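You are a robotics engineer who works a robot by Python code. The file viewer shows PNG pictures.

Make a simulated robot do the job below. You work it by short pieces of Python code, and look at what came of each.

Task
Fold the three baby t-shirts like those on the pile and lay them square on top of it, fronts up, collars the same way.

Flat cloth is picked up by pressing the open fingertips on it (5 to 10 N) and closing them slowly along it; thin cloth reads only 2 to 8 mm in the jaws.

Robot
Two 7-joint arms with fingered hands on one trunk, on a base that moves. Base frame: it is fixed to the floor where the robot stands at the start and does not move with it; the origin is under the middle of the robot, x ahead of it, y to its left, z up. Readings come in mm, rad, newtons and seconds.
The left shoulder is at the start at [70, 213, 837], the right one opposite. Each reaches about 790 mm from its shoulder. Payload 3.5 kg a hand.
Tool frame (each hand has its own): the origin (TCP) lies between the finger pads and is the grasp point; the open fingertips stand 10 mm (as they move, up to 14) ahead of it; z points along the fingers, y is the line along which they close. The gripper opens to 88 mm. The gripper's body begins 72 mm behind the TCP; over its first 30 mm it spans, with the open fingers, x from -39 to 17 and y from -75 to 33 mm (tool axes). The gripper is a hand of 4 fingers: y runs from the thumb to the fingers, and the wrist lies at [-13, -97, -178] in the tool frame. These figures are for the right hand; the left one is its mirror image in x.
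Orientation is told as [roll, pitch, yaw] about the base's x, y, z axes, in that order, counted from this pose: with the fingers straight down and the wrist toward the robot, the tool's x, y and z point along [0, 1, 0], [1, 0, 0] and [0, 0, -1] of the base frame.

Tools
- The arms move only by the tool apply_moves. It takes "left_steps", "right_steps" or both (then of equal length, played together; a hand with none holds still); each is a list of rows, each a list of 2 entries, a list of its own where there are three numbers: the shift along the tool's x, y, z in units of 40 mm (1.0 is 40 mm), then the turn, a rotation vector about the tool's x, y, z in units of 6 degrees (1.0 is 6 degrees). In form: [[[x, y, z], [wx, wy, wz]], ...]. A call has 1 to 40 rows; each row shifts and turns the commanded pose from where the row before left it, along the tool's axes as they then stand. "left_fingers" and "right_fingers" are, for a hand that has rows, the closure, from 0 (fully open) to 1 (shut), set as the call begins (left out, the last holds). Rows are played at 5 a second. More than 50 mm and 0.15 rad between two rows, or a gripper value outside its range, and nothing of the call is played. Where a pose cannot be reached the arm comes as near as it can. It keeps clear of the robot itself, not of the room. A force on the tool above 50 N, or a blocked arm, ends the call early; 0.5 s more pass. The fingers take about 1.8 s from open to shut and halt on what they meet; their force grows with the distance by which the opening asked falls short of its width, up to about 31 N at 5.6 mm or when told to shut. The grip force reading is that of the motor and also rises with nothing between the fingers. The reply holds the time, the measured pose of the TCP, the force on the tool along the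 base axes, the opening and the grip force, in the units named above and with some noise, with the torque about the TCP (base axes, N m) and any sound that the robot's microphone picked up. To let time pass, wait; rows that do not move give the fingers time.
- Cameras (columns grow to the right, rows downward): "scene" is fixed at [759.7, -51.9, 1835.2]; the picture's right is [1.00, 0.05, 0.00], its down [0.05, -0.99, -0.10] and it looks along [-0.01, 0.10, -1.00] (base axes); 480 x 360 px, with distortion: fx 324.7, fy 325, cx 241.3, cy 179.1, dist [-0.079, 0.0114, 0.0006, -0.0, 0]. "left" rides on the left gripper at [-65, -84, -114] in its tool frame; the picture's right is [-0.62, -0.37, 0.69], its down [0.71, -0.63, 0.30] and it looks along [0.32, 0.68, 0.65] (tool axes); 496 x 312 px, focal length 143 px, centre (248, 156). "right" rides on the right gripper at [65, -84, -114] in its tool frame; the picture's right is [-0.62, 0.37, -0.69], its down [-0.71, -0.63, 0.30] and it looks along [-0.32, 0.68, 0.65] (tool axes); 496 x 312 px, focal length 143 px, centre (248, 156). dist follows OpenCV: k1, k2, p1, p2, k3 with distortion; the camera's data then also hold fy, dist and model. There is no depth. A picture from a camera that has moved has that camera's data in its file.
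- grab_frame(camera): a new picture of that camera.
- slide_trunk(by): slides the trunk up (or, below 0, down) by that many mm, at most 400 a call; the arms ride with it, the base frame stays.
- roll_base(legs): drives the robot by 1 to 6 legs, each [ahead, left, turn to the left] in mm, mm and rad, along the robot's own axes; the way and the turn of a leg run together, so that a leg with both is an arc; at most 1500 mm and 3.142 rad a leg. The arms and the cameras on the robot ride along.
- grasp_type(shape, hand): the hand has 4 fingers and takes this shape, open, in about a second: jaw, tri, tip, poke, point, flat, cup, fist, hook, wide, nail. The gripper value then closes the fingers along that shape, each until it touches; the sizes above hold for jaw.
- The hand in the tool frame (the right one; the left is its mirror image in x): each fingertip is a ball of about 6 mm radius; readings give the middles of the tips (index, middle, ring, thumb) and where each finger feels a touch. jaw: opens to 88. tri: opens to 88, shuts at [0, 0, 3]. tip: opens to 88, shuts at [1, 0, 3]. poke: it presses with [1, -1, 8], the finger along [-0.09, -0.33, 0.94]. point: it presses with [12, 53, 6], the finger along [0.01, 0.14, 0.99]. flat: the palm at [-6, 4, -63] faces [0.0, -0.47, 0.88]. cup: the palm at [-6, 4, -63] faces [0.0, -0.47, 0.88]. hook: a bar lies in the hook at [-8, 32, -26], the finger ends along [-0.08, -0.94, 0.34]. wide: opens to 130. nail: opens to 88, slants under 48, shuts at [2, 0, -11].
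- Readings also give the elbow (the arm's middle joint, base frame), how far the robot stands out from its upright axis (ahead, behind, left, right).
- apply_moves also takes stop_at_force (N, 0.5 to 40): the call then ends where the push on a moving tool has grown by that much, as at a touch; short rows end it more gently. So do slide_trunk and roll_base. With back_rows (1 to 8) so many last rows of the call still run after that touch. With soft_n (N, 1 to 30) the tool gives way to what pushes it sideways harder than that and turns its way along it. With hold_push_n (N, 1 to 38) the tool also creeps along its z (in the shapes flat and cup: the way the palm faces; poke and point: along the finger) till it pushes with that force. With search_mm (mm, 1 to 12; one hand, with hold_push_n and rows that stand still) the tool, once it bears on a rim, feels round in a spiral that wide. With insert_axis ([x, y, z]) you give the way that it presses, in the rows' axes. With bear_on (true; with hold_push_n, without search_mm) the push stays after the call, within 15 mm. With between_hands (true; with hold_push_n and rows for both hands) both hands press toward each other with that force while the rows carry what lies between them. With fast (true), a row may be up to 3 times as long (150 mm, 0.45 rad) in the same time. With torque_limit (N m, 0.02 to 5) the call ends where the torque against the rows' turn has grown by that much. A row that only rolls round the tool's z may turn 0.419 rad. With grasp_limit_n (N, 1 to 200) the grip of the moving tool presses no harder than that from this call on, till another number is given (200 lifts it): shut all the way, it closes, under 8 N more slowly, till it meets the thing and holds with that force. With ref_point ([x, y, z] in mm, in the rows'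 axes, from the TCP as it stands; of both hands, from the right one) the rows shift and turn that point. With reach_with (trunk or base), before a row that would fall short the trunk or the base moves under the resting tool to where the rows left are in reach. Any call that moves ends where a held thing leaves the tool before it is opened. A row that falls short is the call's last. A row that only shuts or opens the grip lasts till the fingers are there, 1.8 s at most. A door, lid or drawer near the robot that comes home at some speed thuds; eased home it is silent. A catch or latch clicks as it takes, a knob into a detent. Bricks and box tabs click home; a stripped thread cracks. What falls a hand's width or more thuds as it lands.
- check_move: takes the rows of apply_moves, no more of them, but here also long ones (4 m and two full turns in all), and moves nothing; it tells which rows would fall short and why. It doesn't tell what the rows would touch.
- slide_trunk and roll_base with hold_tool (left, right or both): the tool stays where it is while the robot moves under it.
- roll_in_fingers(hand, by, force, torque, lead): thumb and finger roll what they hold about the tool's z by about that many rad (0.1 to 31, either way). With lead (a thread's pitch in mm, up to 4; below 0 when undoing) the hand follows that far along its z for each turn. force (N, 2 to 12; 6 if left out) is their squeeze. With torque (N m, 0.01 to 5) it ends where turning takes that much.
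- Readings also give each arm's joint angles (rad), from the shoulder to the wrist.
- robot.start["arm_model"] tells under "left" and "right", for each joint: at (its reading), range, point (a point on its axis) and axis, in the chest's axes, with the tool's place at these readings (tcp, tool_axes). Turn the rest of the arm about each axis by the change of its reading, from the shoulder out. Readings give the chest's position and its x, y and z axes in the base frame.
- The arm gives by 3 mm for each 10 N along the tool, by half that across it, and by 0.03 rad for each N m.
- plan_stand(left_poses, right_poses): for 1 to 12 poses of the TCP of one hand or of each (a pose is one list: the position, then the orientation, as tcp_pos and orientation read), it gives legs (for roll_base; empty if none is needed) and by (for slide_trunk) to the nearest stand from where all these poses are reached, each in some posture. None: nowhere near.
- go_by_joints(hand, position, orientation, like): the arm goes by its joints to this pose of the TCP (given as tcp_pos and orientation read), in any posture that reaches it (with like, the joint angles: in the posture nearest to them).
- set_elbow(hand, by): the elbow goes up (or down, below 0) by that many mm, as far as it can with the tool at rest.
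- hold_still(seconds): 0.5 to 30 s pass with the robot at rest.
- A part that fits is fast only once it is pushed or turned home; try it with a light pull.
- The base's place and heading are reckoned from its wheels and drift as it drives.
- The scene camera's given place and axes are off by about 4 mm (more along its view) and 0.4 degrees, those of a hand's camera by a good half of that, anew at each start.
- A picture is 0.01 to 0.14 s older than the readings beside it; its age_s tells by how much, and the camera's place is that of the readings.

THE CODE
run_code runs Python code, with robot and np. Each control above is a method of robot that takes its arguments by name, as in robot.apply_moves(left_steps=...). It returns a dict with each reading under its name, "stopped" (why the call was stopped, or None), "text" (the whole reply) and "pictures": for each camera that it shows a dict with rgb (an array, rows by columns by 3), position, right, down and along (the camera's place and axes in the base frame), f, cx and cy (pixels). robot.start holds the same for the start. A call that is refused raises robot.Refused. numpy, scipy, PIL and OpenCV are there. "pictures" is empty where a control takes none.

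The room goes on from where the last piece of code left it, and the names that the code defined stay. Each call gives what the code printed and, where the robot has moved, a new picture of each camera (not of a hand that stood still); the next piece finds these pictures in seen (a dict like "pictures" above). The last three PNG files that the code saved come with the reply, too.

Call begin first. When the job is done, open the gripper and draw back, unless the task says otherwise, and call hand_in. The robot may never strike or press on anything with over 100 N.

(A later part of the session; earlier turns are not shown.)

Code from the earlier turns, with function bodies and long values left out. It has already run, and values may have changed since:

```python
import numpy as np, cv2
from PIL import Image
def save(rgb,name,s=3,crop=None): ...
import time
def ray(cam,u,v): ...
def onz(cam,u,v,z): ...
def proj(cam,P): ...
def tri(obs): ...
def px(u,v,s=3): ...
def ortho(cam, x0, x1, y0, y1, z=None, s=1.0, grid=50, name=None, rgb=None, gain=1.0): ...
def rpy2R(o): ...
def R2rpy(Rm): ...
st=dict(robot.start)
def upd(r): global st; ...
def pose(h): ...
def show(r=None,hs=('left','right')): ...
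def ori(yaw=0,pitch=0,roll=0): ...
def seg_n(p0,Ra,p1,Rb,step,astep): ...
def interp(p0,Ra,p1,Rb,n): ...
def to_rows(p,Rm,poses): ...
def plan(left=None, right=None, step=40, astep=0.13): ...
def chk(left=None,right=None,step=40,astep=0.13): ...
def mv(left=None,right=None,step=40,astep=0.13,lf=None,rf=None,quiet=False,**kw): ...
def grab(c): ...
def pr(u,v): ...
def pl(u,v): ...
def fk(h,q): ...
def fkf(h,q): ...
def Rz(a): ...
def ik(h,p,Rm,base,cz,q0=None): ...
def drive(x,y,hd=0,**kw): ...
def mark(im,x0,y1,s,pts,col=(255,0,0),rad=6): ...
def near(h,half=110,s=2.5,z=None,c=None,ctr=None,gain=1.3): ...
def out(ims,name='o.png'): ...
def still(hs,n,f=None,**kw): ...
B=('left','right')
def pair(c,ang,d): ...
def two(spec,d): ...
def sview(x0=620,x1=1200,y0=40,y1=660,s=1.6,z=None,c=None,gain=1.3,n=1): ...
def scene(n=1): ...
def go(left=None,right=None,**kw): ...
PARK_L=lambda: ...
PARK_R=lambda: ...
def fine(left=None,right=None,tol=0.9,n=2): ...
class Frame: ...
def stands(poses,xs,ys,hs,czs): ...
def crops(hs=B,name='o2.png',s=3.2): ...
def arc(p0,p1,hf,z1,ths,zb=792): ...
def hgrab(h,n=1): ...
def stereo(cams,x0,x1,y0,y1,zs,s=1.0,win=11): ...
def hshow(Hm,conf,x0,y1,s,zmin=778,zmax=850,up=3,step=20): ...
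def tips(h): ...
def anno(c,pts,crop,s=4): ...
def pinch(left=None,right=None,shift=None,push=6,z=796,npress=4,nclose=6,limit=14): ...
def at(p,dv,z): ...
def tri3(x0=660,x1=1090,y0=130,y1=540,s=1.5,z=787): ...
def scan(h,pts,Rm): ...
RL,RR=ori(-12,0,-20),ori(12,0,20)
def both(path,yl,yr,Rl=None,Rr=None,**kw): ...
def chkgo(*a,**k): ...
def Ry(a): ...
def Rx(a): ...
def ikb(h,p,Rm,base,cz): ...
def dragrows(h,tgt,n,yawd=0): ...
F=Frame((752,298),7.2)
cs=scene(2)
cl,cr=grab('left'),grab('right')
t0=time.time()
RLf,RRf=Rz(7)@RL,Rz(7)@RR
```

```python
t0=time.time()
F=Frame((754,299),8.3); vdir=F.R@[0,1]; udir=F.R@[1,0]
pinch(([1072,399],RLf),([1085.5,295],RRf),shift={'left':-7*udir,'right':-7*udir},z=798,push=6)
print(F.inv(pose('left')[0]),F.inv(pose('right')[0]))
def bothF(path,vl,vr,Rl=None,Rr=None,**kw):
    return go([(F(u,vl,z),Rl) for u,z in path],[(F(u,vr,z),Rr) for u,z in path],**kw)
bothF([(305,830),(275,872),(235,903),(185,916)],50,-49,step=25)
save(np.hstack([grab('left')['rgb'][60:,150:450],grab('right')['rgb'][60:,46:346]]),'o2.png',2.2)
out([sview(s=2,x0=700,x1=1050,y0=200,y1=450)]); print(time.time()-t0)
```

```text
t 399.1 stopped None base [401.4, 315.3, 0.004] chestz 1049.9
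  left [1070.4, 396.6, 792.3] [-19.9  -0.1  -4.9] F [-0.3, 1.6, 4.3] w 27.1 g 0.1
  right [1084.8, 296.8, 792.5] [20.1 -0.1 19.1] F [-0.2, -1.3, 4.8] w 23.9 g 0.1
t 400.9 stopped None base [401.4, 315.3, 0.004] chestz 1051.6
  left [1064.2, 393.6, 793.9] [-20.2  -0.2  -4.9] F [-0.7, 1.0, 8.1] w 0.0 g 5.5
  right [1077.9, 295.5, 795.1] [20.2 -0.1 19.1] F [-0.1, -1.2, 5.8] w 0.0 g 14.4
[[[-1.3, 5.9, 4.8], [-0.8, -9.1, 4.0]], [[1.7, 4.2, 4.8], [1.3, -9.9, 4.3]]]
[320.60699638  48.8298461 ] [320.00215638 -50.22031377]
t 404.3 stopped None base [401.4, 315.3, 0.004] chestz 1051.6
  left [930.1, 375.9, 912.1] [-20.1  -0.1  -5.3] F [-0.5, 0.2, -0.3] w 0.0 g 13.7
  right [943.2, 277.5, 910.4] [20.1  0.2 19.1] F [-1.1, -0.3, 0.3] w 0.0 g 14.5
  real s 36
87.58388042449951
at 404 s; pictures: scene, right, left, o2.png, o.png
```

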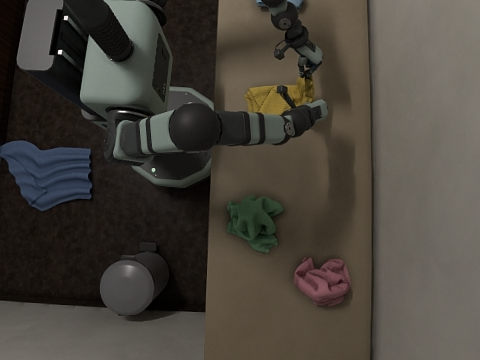

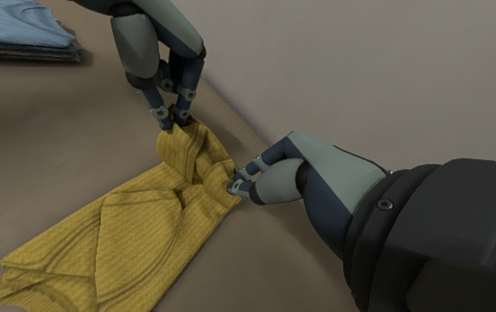

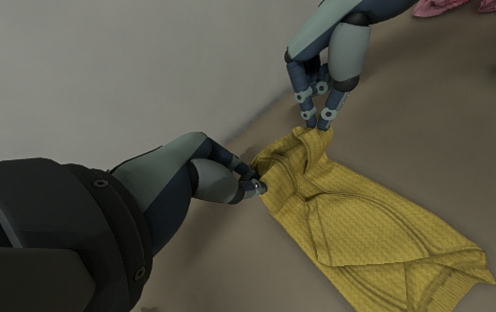

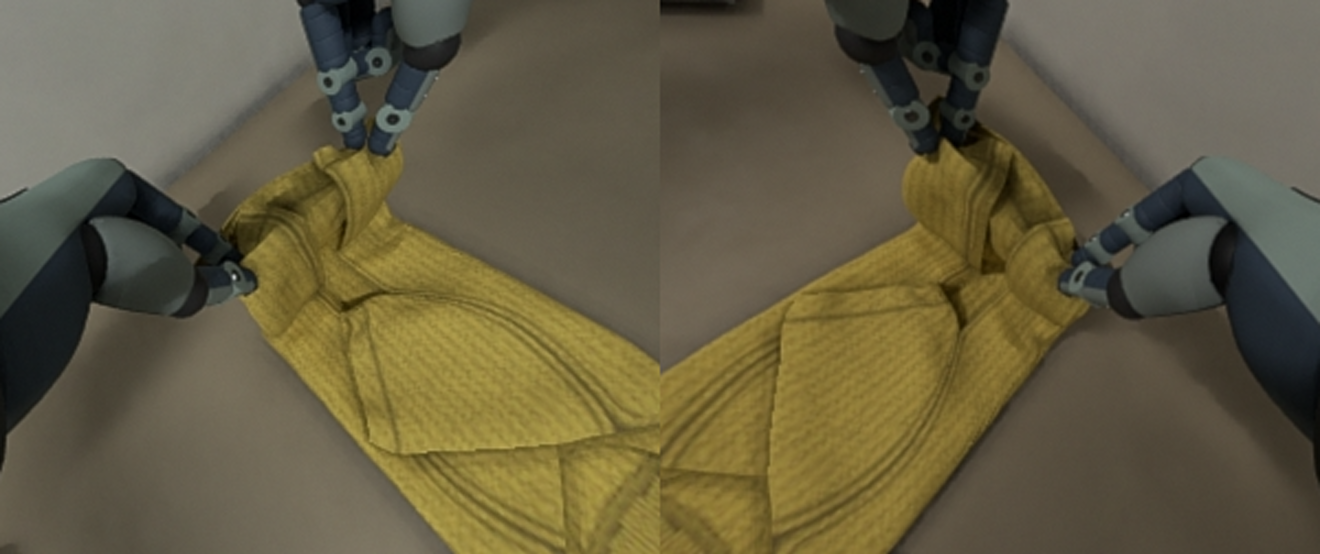

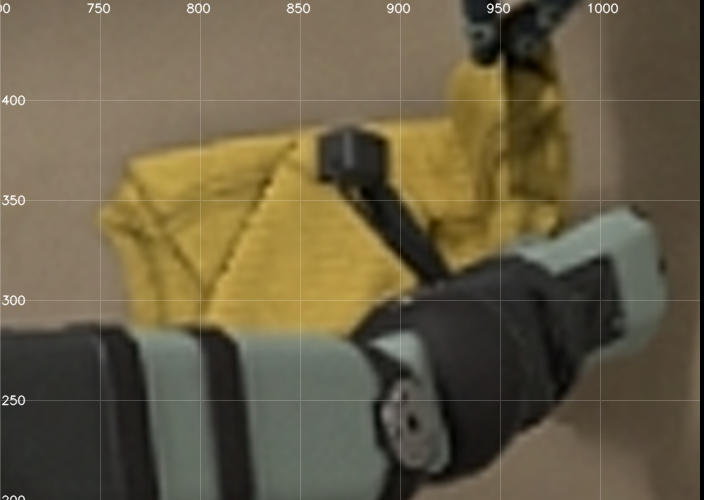

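```python
t0=time.time()
upd(robot.roll_base(legs=[[-70,0,0]],hold_tool='both'))
bothF([(135,908),(92,880),(66,845),(56,822)],51,-50,step=25)
save(np.hstack([grab('left')['rgb'][60:,150:450],grab('right')['rgb'][60:,46:346]]),'o2.png',2.6)
tri3(x0=720,x1=980,y0=210,y1=430,s=2.4,z=800); print(time.time()-t0)
```

```text
t 410.1 stopped None base [329.4, 314.9, 0.005] chestz 1051.7
  left [802.2, 357.2, 821.5] [-20.1  -0.1  -5.3] F [0.4, -0.1, 0.0] w 0.0 g 13.9
  right [817.6, 257.6, 821.1] [20.1  0.2 19.1] F [0.7, 0.7, 0.8] w 0.0 g 14.3
  real s 33
67.82946181297302
at 411 s; pictures: scene, right, left, o2.png, o.png
```

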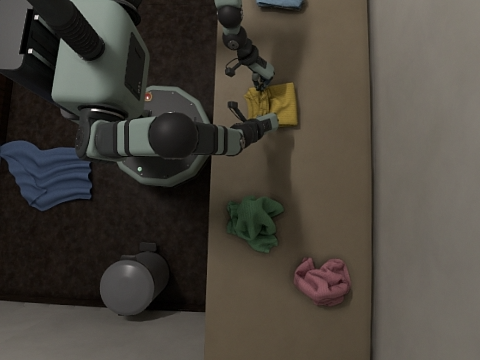

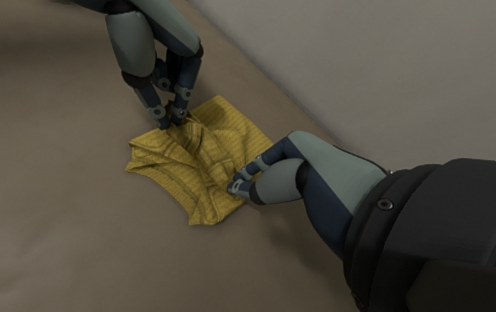

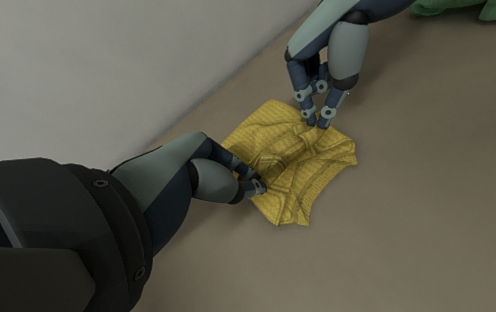

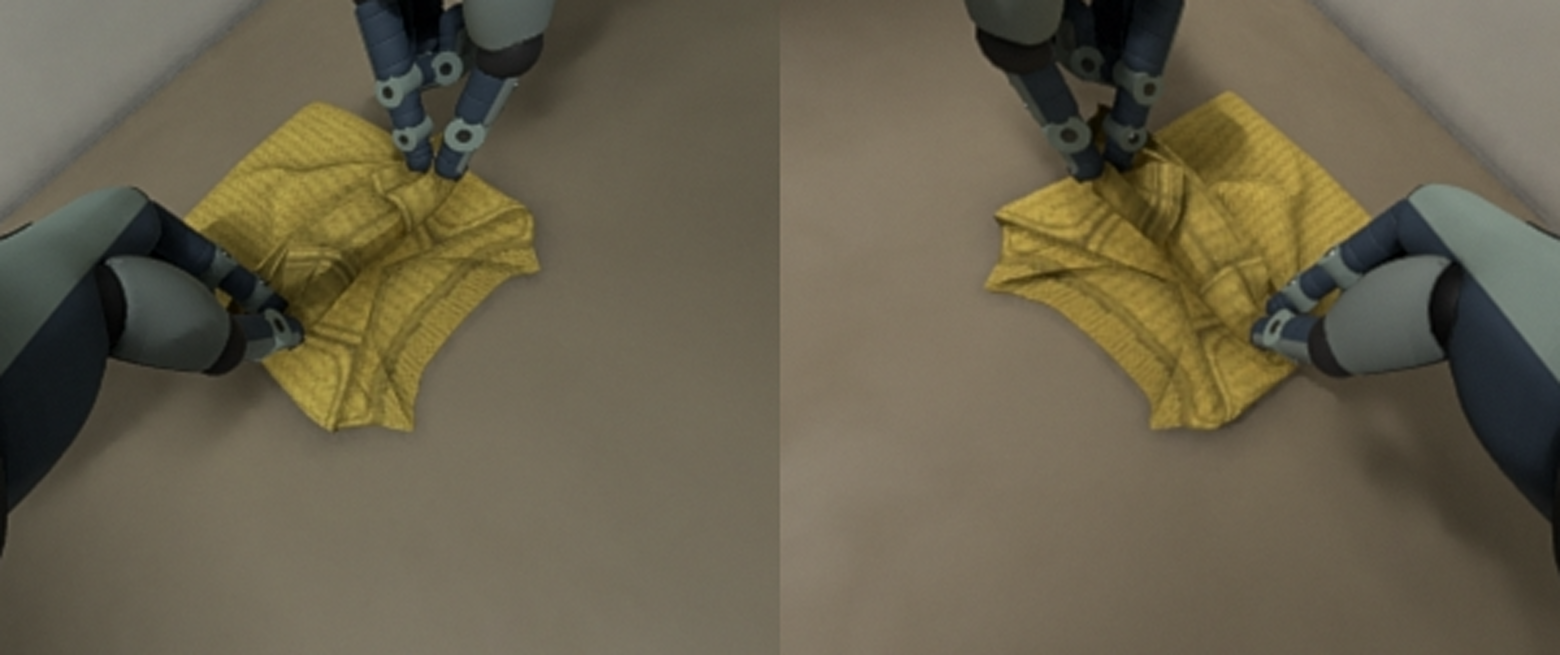

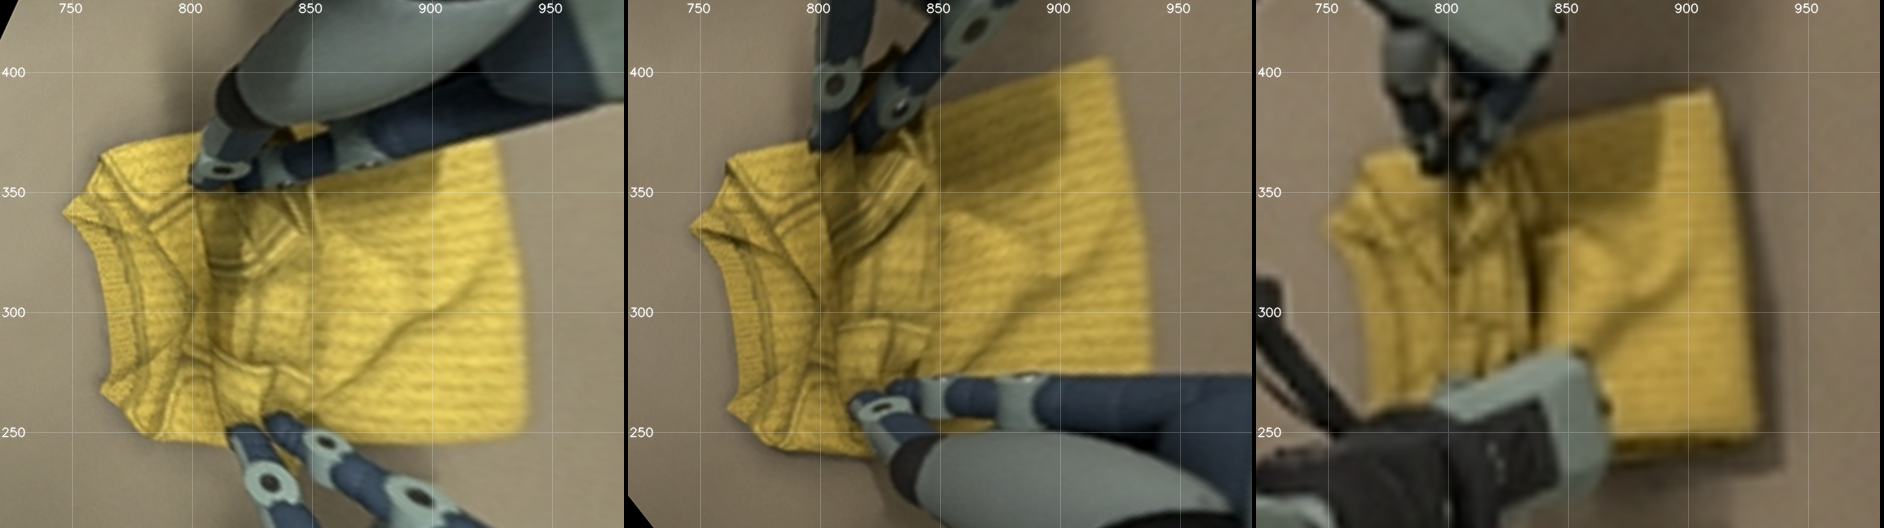

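```python
t0=time.time()
bothF([(62,824)],51,-50,step=25,quiet=True)
still(B,6,f=0.65)
bothF([(62,865)],53,-52,step=20)
save(np.hstack([grab('left')['rgb'][60:,150:450],grab('right')['rgb'][60:,46:346]]),'o2.png',2.6); print(time.time()-t0)
```

```text
t 414.3 stopped None base [329.4, 314.9, 0.005] chestz 1051.7
  left [808.1, 359.7, 865.3] [-20.1   0.1  -5.3] F [0.1, 0.1, -0.8] w 31.1 g 0.1
  right [824.3, 256.2, 863.3] [20.1  0.3 19.1] F [-0.5, 0.0, -0.4] w 31.9 g 0.1
  real s 12
42.27733087539673
at 414 s; pictures: scene, right, left, o2.png
```

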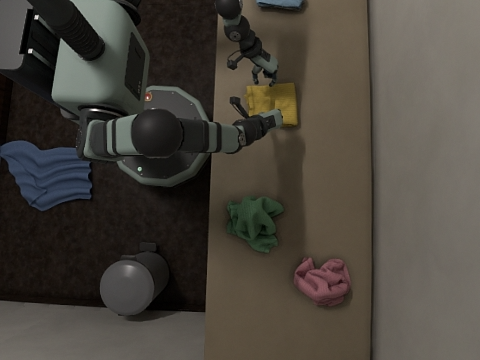

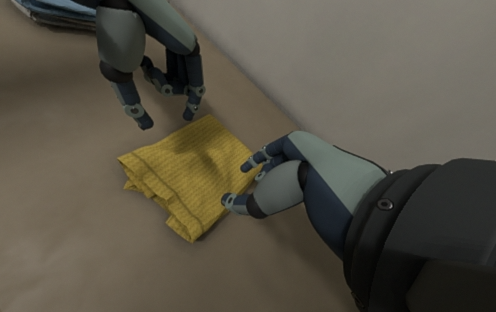

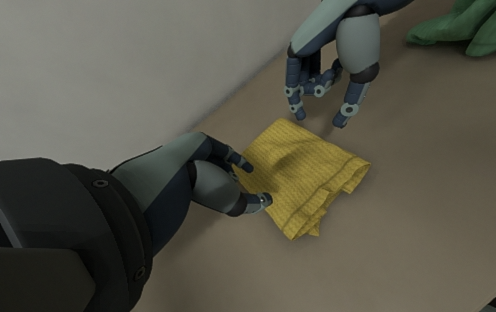

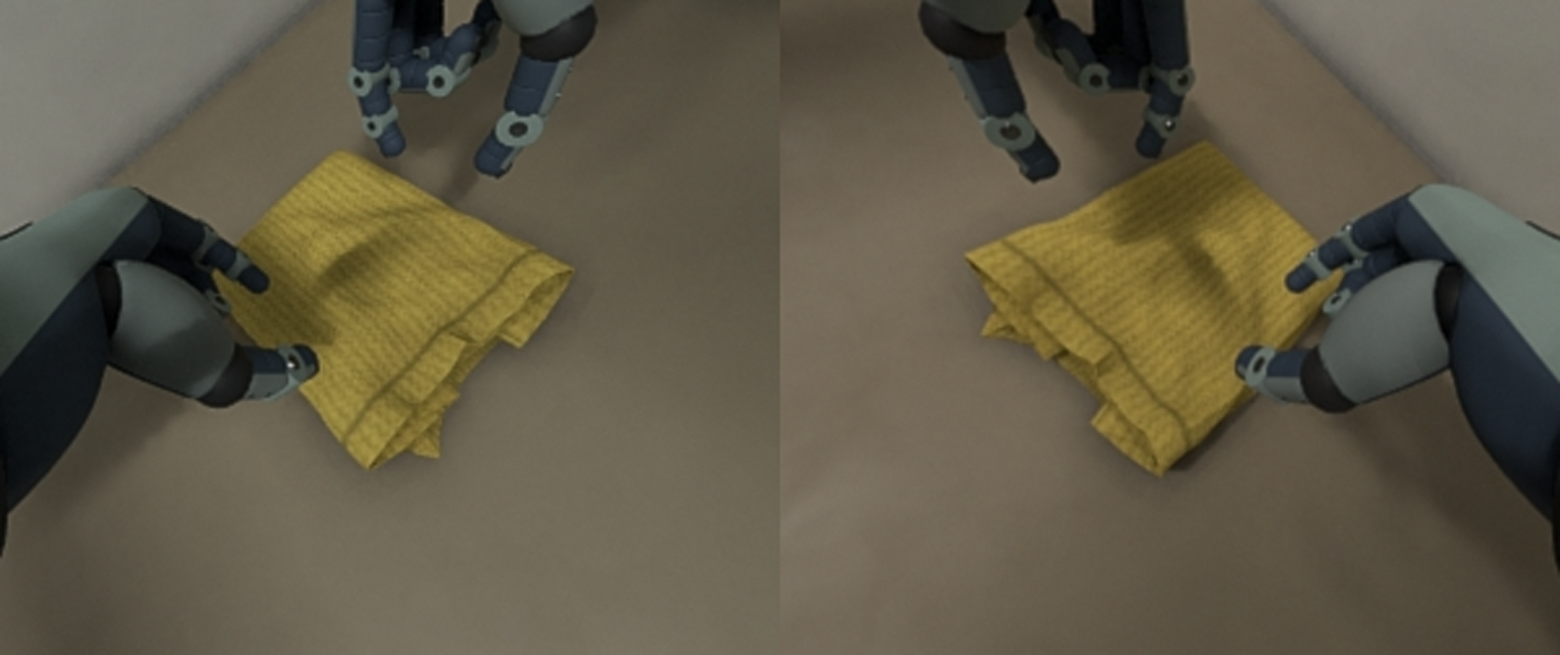

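```python
t0=time.time()
go((F(150,150,900),Rz(7)@ori(-15,0,-10)),(F(150,-160,900),Rz(7)@ori(15,0,10)),step=45,quiet=True)
tri3(x0=720,x1=980,y0=210,y1=430,s=2.4,z=810); print(time.time()-t0)
```

```text
7.778198957443237
at 416 s; pictures: scene, right, left, o.png
```

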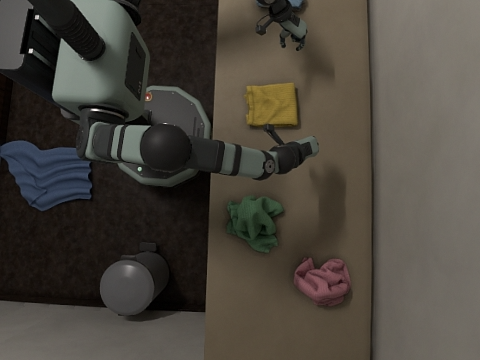

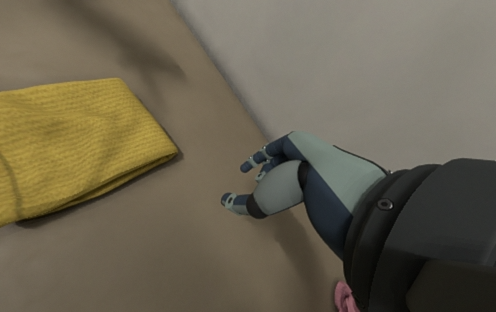

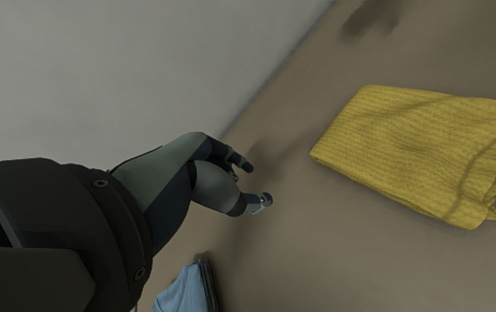

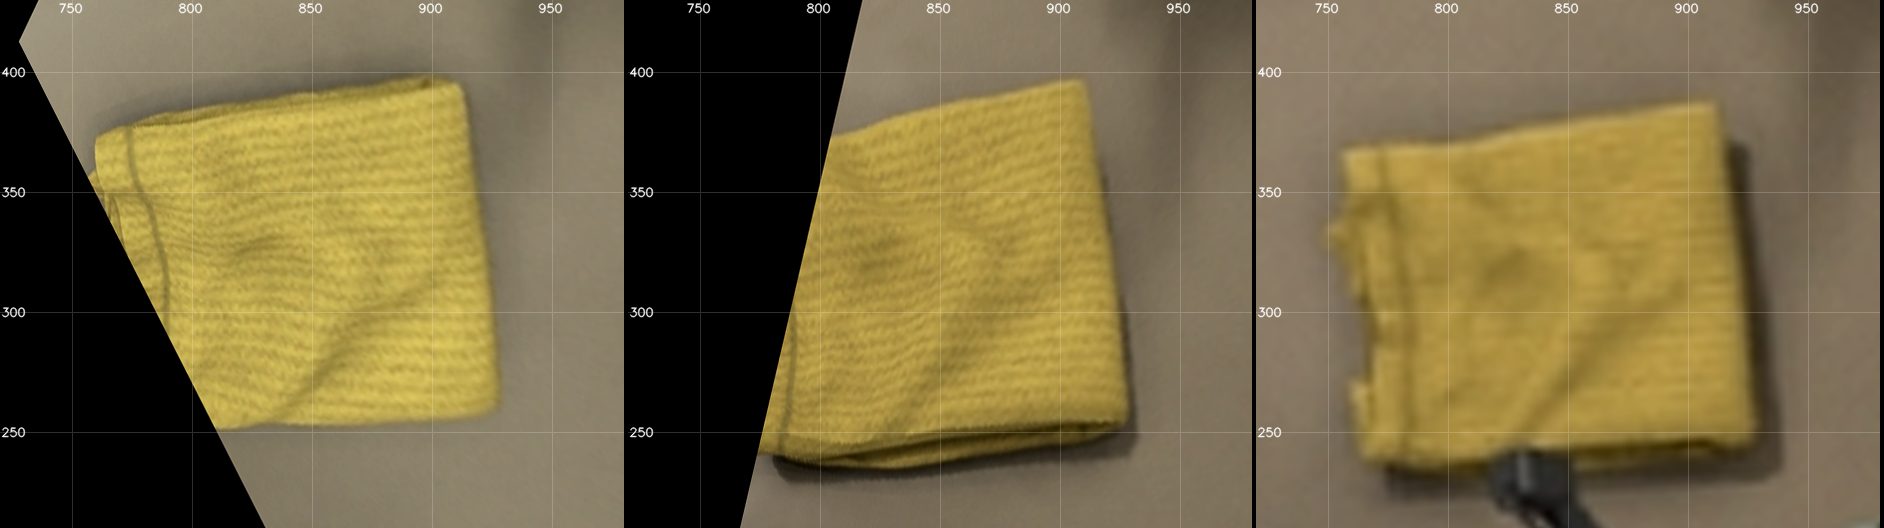

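```python
t0=time.time()
F=Frame((753.3,303.5),7.0); vdir=F.R@[0,1]; udir=F.R@[1,0]
drive(385,320)
def ORI(p,a=7): return Rz(a)@Ry(p)@RL, Rz(a)@Ry(p)@RR
A,Bm=ORI(40)
go([(F(180,70,870),ORI(20)[0]),(F(166,50,840),A)],[(F(180,-70,870),ORI(20)[1]),(F(166,-50,840),Bm)],lf=0.72,rf=0.72,step=40)
for h in B: print(h,[ (np.round(F.inv(p),1),round(p[2],1)) for p in tips(h)], st[h+'_joint angles'])
tri3(x0=800,x1=1000,y0=210,y1=430,s=3,z=802); print(time.time()-t0)
```

```text
base [382.3, 316.4, 0.004] None
t 420.2 stopped None base [382.2, 316.4, 0.004] chestz 1051.7
  left [915.3, 372.3, 838.6] [-30.2  39.1  -8.4] F [-0.5, -0.8, -0.4] w 22.6 g 0.0
  right [923.2, 273.3, 840.7] [29.9 38.9 22.6] F [-0.3, -0.4, -0.4] w 23.0 g 0.0
  real s 4
left [(array([181. ,  43.5]), np.float64(824.2)), (array([152.7,  51.3]), np.float64(848.2))] [1.988, 0.286, 0.817, 1.3, 0.6, -0.745, -0.112]
right [(array([176. , -45.3]), np.float64(827.1)), (array([149.2, -53.4]), np.float64(850.6))] [2.037, 0.038, 0.297, 1.126, -0.225, -1.0, 0.236]
9.80299162864685
at 420 s; pictures: scene, right, left, o.png
```

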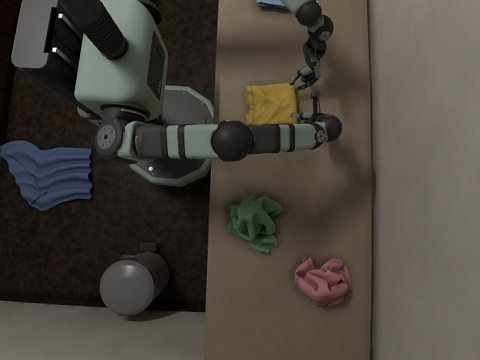

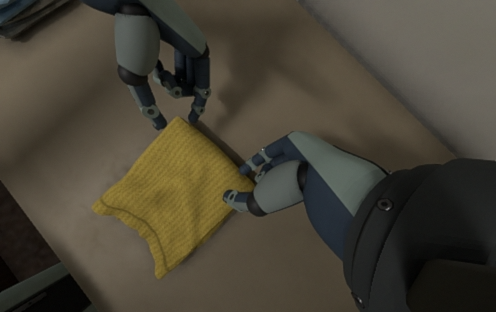

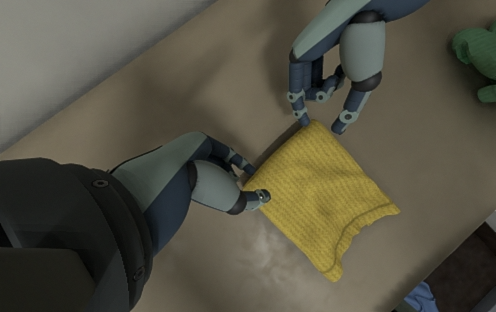

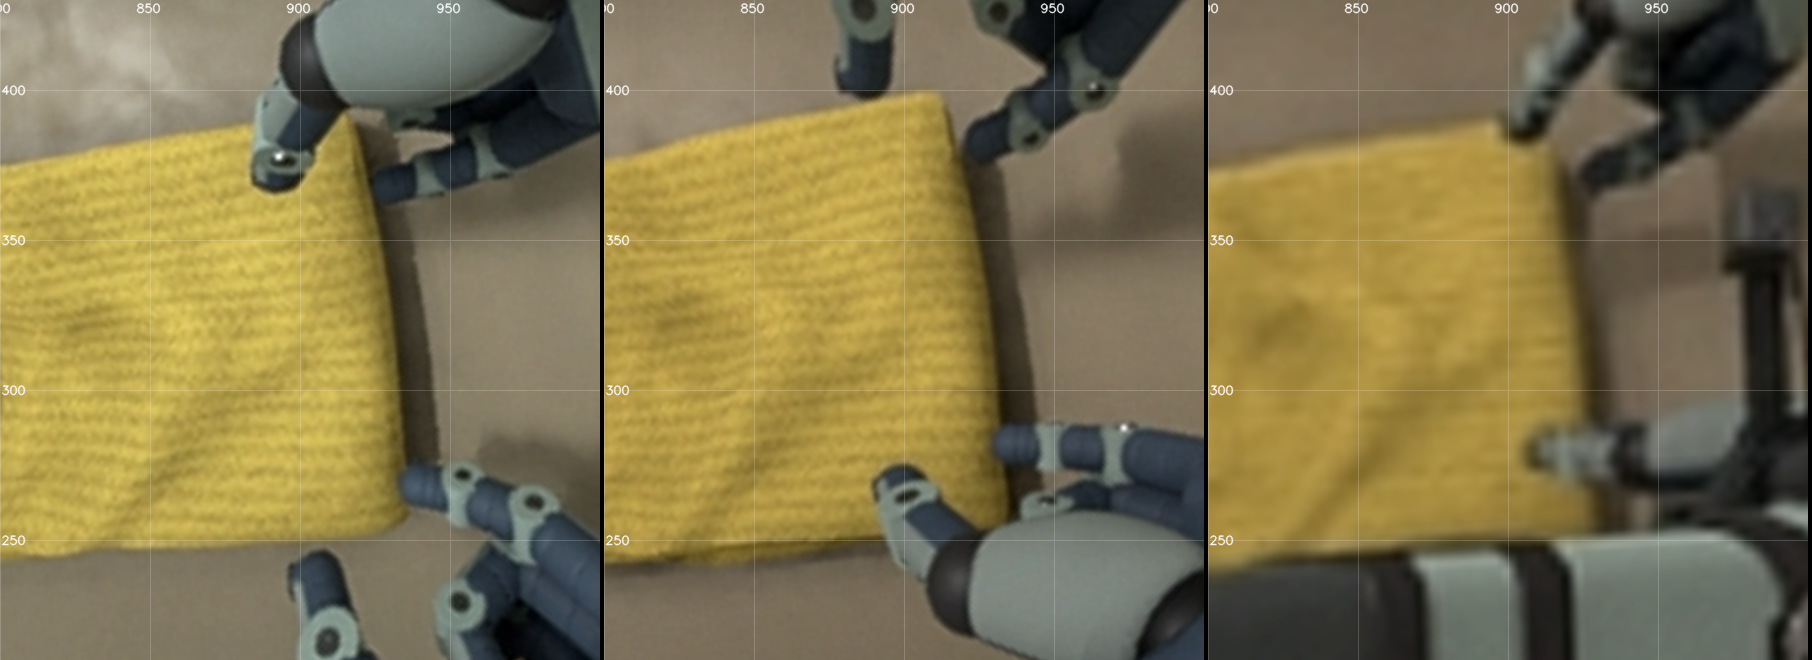

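```python
t0=time.time()
bothF([(173,815),(173,802)],51,-51,step=14)
fine((F(173,51,802),None),(F(173,-51,802),None),n=1)
for h in B: print(h,[ (np.round(F.inv(p),1),round(p[2],1)) for p in tips(h)])
a=np.hstack([grab(h)['rgb'][80:280,120:380] for h in B])
go([(F(165,51,795.5),None)],[(F(165,-51,795.5),None)],step=3.5,lf=1.0,rf=1.0,grasp_limit_n=16)
still(B,3); show()
for h in B: print(h,[ (np.round(F.inv(p),1),round(p[2],1)) for p in tips(h)])
A,Bm=ORI(30)
bothF([(160,840)],51,-51,A,Bm,step=15)
b=np.hstack([grab(h)['rgb'][80:280,120:380] for h in B])
save(np.vstack([a,b]),'o2.png',2.8); print(time.time()-t0)
```

```text
t 421.8 stopped None base [382.2, 316.4, 0.004] chestz 1051.7
  left [918.2, 374.4, 801.8] [-30.1  38.9  -8.5] F [-0.6, -0.1, 0.1] w 22.6 g 0.1
  right [932.1, 273.7, 800.9] [29.9 38.9 22.6] F [-0.8, -0.5, -0.3] w 23.0 g 0.1
  real s 9
left [(array([183.3,  46.4]), np.float64(789.1)), (array([155. ,  54.2]), np.float64(813.0))]
right [(array([183.1, -46.1]), np.float64(789.2)), (array([156.4, -54.2]), np.float64(812.7))]
t 424.2 stopped None base [382.2, 316.4, 0.004] chestz 1051.7
  left [911.1, 374.6, 795.0] [-30.2  39.2  -8.5] F [-0.5, 0.0, 1.3] w 0.0 g 16.2
  right [923.5, 275.1, 794.5] [29.9 39.  22.6] F [0.5, 0.3, 1.0] w 0.0 g 16.1
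  real s 21
t 425.4 stopped None base [382.2, 316.4, 0.004] chestz 1051.7
  left [911.2, 375.1, 794.8] [-30.2  39.2  -8.5] F [-0.7, -0.2, 1.2] w 0.0 g 15.6
  right [923.6, 275.3, 794.6] [29.9 39.  22.5] F [-0.9, 0.7, 1.2] w 0.0 g 16.4
left [(array([165.6,  47.7]), np.float64(791.0)), (array([155.7,  51.6]), np.float64(798.7))]
right [(array([166.2, -45.5]), np.float64(789.3)), (array([158.4, -50.7]), np.float64(797.2))]
t 426.7 stopped None base [382.2, 316.4, 0.004] chestz 1051.6
  left [904.6, 373.1, 841.2] [-26.7  29.2  -7. ] F [0.0, -0.8, 0.7] w 0.0 g 15.8
  right [918.1, 269.7, 840.5] [26.7 29.5 20.6] F [-0.6, 1.1, 0.3] w 0.0 g 15.9
  real s 18
70.02248764038086
at 427 s; pictures: scene, right, left, o2.png
```

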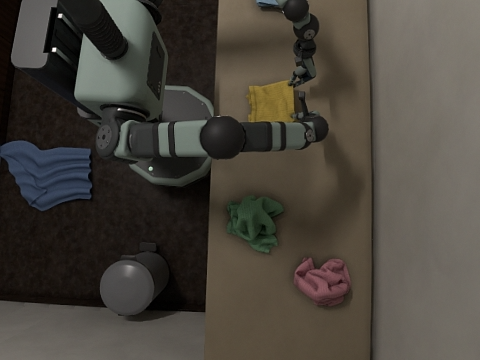

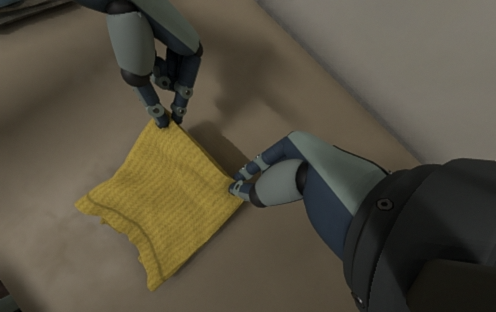

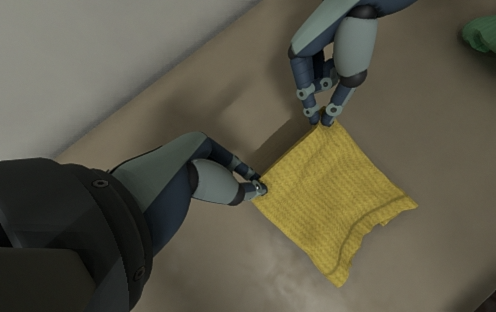

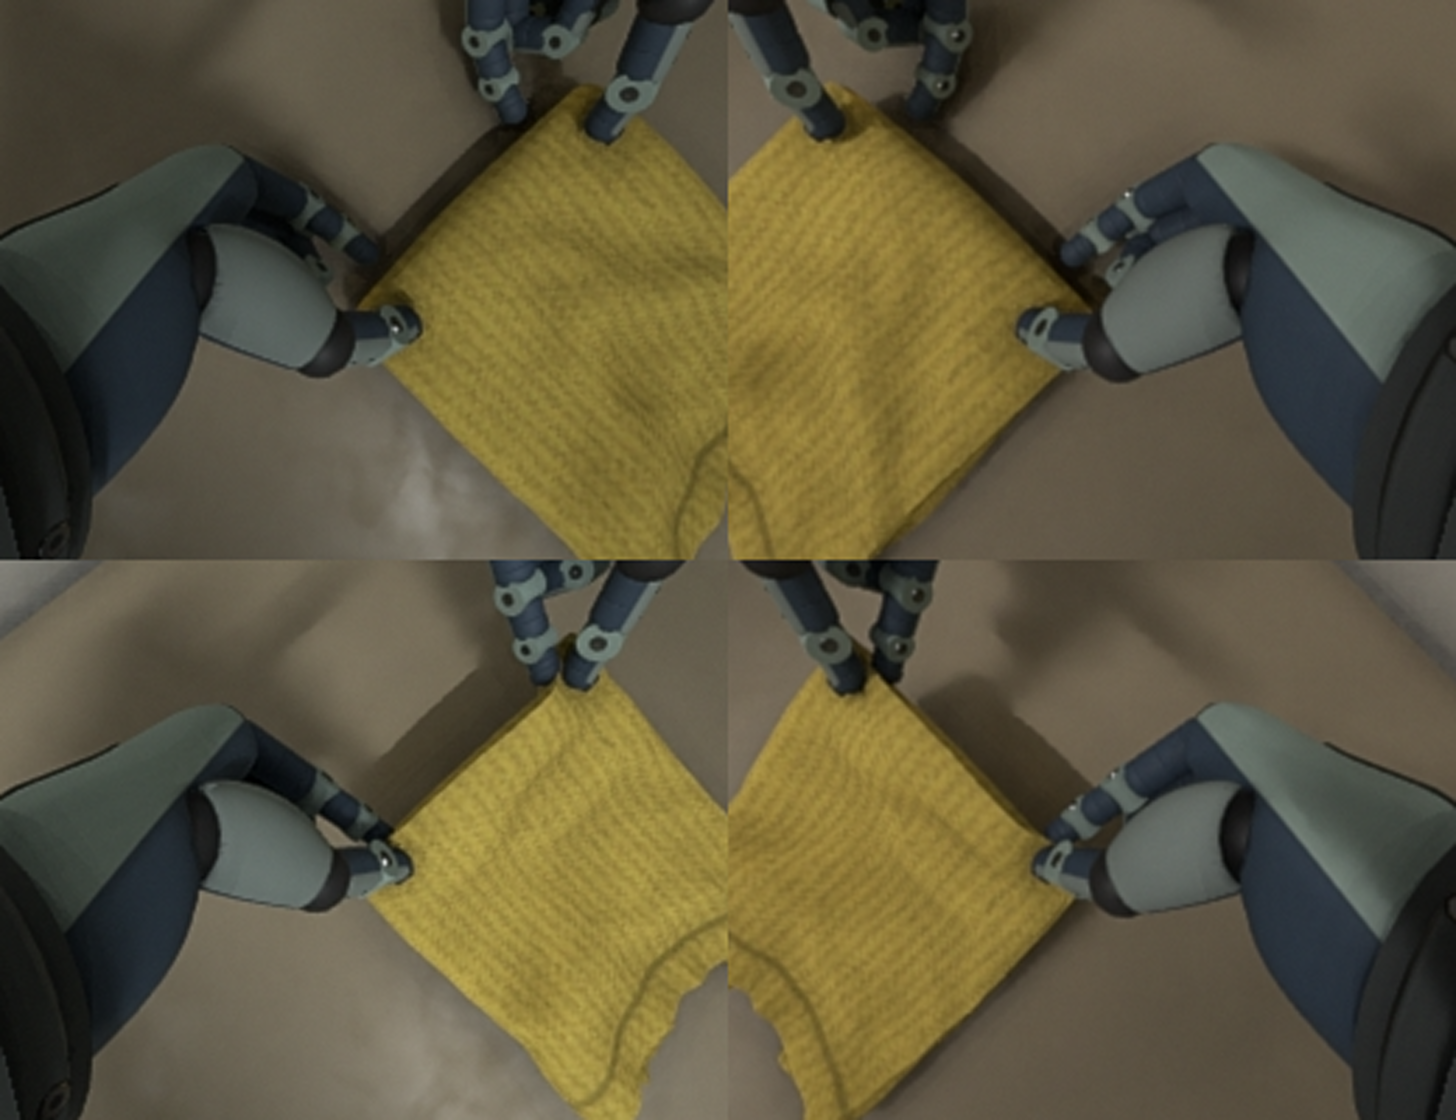

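```python
t0=time.time()
W=[(140,890,22,7),(105,945,12,7),(90,990,3,5),(90,1015,0,2)]
go([(F(u,51,z),ORI(p,a)[0]) for u,z,p,a in W],[(F(u,-51,z),ORI(p,a)[1]) for u,z,p,a in W],step=25)
save(np.hstack([grab('left')['rgb'][60:,150:450],grab('right')['rgb'][60:,46:346]]),'o2.png',2.8); print(time.time()-t0)
```

```text
t 429.7 stopped None base [382.2, 316.4, 0.004] chestz 1051.2
  left [836.6, 364.1, 1012.8] [-20.    0.1 -10. ] F [0.3, -0.2, -0.7] w 0.0 g 16.2
  right [848.7, 265.1, 1015.1] [20.2 -0.2 14.3] F [0.3, 0.1, 0.4] w 0.0 g 16.2
  real s 33
36.399166107177734
at 430 s; pictures: scene, right, left, o2.png
```

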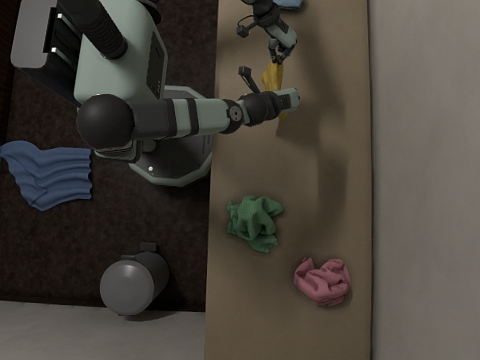

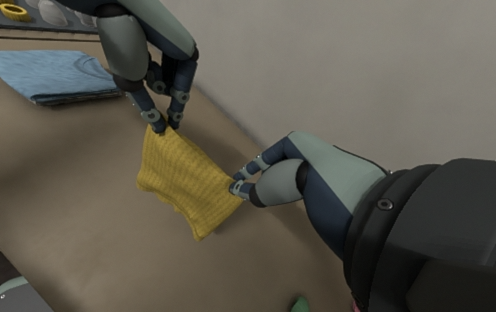

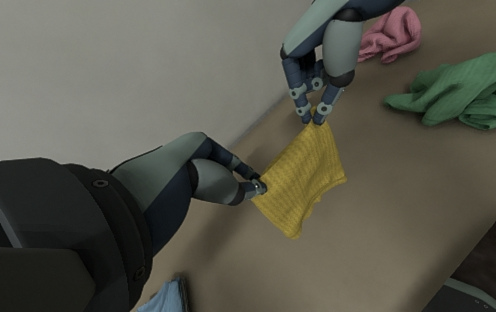

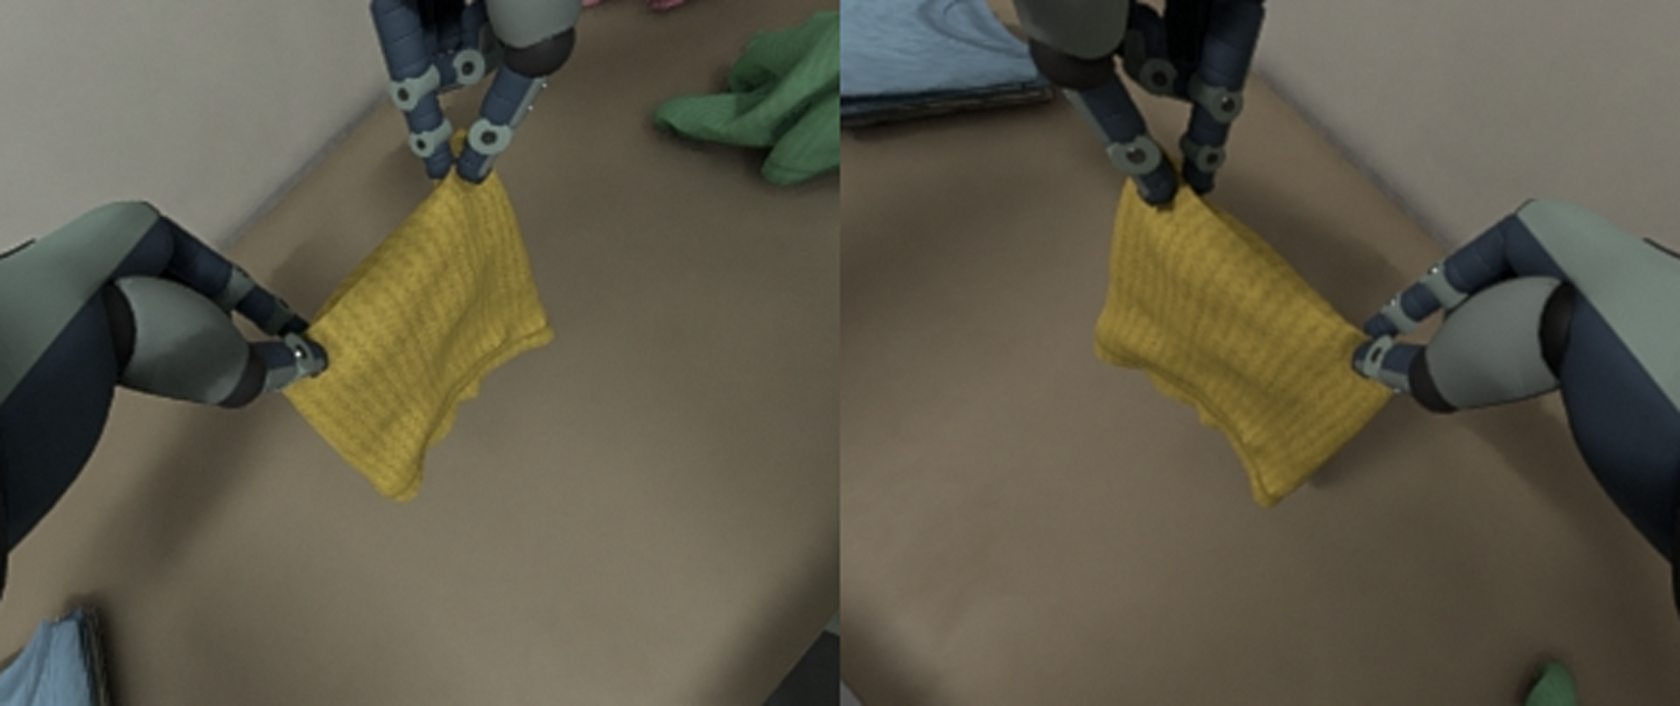

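```python
t0=time.time()
def hands(x,y,z,p=0,a=0,d=101):
    l,r_=pair((x,y,z),90+a,d); A,Bm=ORI(p,a); return (l,A),(r_,Bm)
def gohands(W,**kw):
    H=[hands(*w) for w in W]; return go([h[0] for h in H],[h[1] for h in H],**kw)
gohands([(960,316,1030,0,0)],step=30)
drive(300,738)
show()
cl,cr=grab('left'),grab('right')
out([ortho(c,730,970,630,850,s=3.5,gain=1.3,z=815,grid=20) for c in (cl,cr)]); print(time.time()-t0)
```

```text
t 432.6 stopped None base [382.2, 316.4, 0.004] chestz 1051.3
  left [958.6, 367.7, 1031.8] [-19.8  -0.4 -11.9] F [-0.2, -0.4, 0.6] w 0.0 g 16.0
  right [959.2, 265.3, 1030.7] [20.   0.  11.9] F [0.1, 0.6, -0.4] w 0.0 g 15.5
  real s 19
base [300.7, 738.0, -0.003] None
t 435.7 stopped None base [300.7, 738.0, -0.003] chestz 1050.0
  left [877.1, 788.3, 1031.8] [-20.1  -0.2 -11.9] F [-0.1, -0.1, -0.2] w 0.0 g 16.0
  right [877.0, 686.9, 1031.2] [19.9 -0.1 11.6] F [0.4, 0.3, -0.7] w 0.0 g 15.6
51.26534414291382
at 436 s; pictures: scene, right, left, o.png
```

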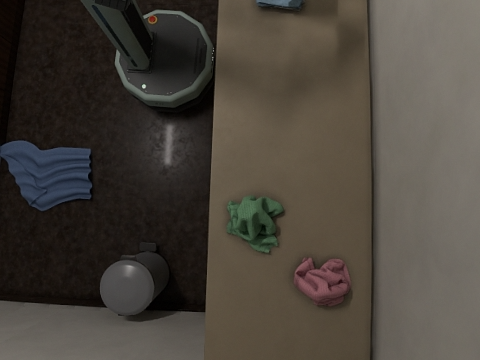

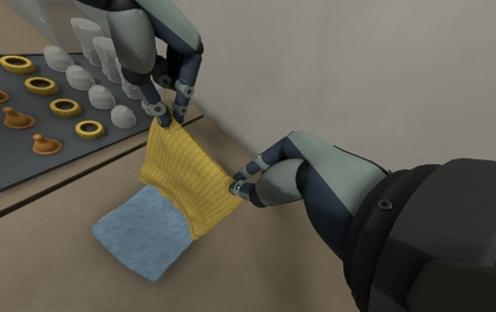

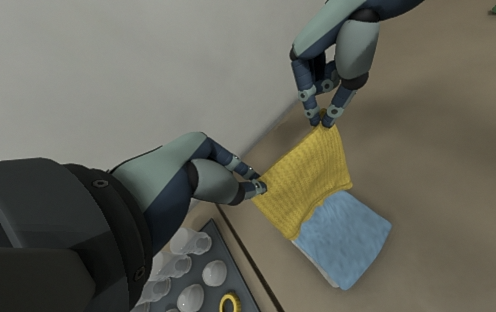

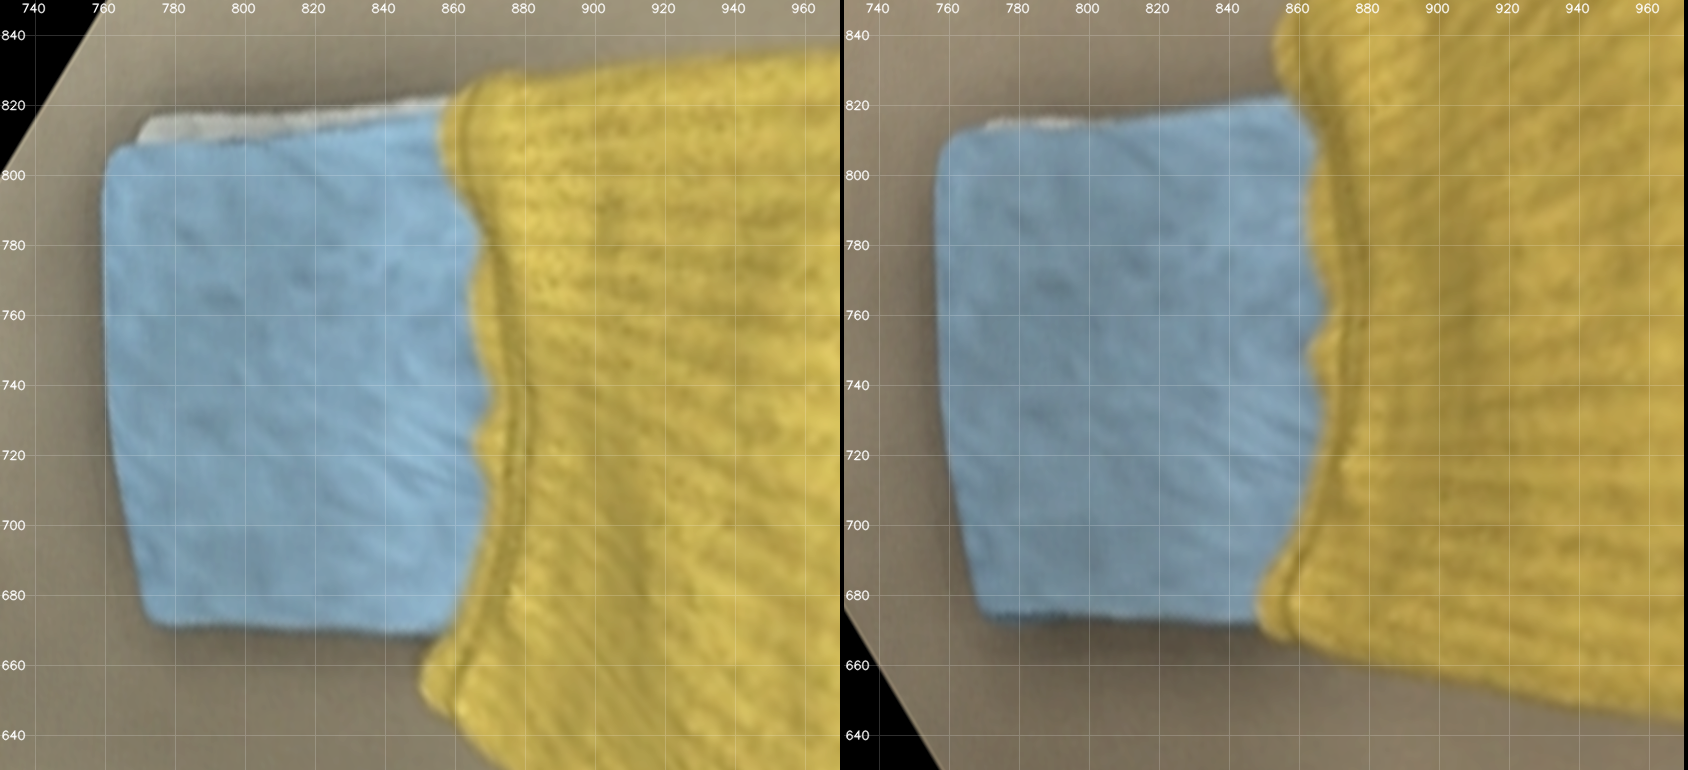

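```python
def tri_o(c1,p1,c2,p2,z):
    return tri([(c1,*proj(c1,[p1[0],p1[1],z])[0]),(c2,*proj(c2,[p2[0],p2[1],z])[0])])
print(tri_o(cl,(850,655),cr,(848,679),815))
print(tri_o(cl,(855,812),cr,(853,838),815))
print(tri_o(cl,(865,723),cr,(862,749),815))
```

```text
(array([837.43493197, 681.28311047, 884.30117827]), [0.7, 0.7])
(array([840.52606656, 806.29958283, 889.23342216]), [0.6, 0.6])
(array([848.01305871, 736.46694994, 889.10079014]), [1.0, 1.0])
at 436 s; pictures: none, as the robot has not moved
```

```python
t0=time.time()
drive(255,743)
gohands([(940,744,1020,-15,1.5)],step=30)
gohands([(940,744,985,-15,1.5)],step=20)
cl,cr=grab('left'),grab('right')
out([ortho(c,780,1020,630,850,s=3.5,gain=1.3,z=835,grid=20) for c in (cl,cr)]); print(time.time()-t0)
H=[hands(*w) for w in [(895,744,962,-20,1.5),(830,744,935,-25,1.5),(785,744,885,-30,1.5),(768,744,832,-35,1.5)]]
print(chk([h[0] for h in H],[h[1] for h in H])['text'][:400])
```

```text
base [250.8, 747.2, 0.001] None
t 439.4 stopped None base [251.0, 747.3, 0.001] chestz 1051.0
  left [942.6, 792.8, 1020.2] [-17.  -14.7 -11. ] F [0.9, 0.1, -0.1] w 0.0 g 16.3
  right [942.1, 691.8, 1019.5] [ 16.8 -14.6  14. ] F [-0.5, -0.3, 0.0] w 0.0 g 16.2
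  real s 18
t 441.1 stopped None base [251.0, 747.3, 0.001] chestz 1051.0
  left [938.0, 795.3, 984.7] [-17.  -14.7 -11. ] F [0.7, -0.2, 0.0] w 0.0 g 16.3
  right [941.5, 693.1, 985.7] [ 16.8 -14.6  14. ] F [-0.6, 0.4, -0.5] w 0.0 g 16.4
  real s 12
49.0523464679718
every row is in reach
left fingertips at the last pose, as now bent (base frame): [[772.0, 791.0, 832.0], [742.0, 817.0, 869.0], [742.0, 832.0, 872.0], [761.0, 794.0, 825.0]]
right fingertips at the last pose, as now bent (base frame): [[774.0, 700.0, 830.0], [748.0, 672.0, 868.0], [749.0, 657.0, 870.0], [765.0, 694.0, 824.0]]
at 442 s; pictures: scene, right, left, o.png
```

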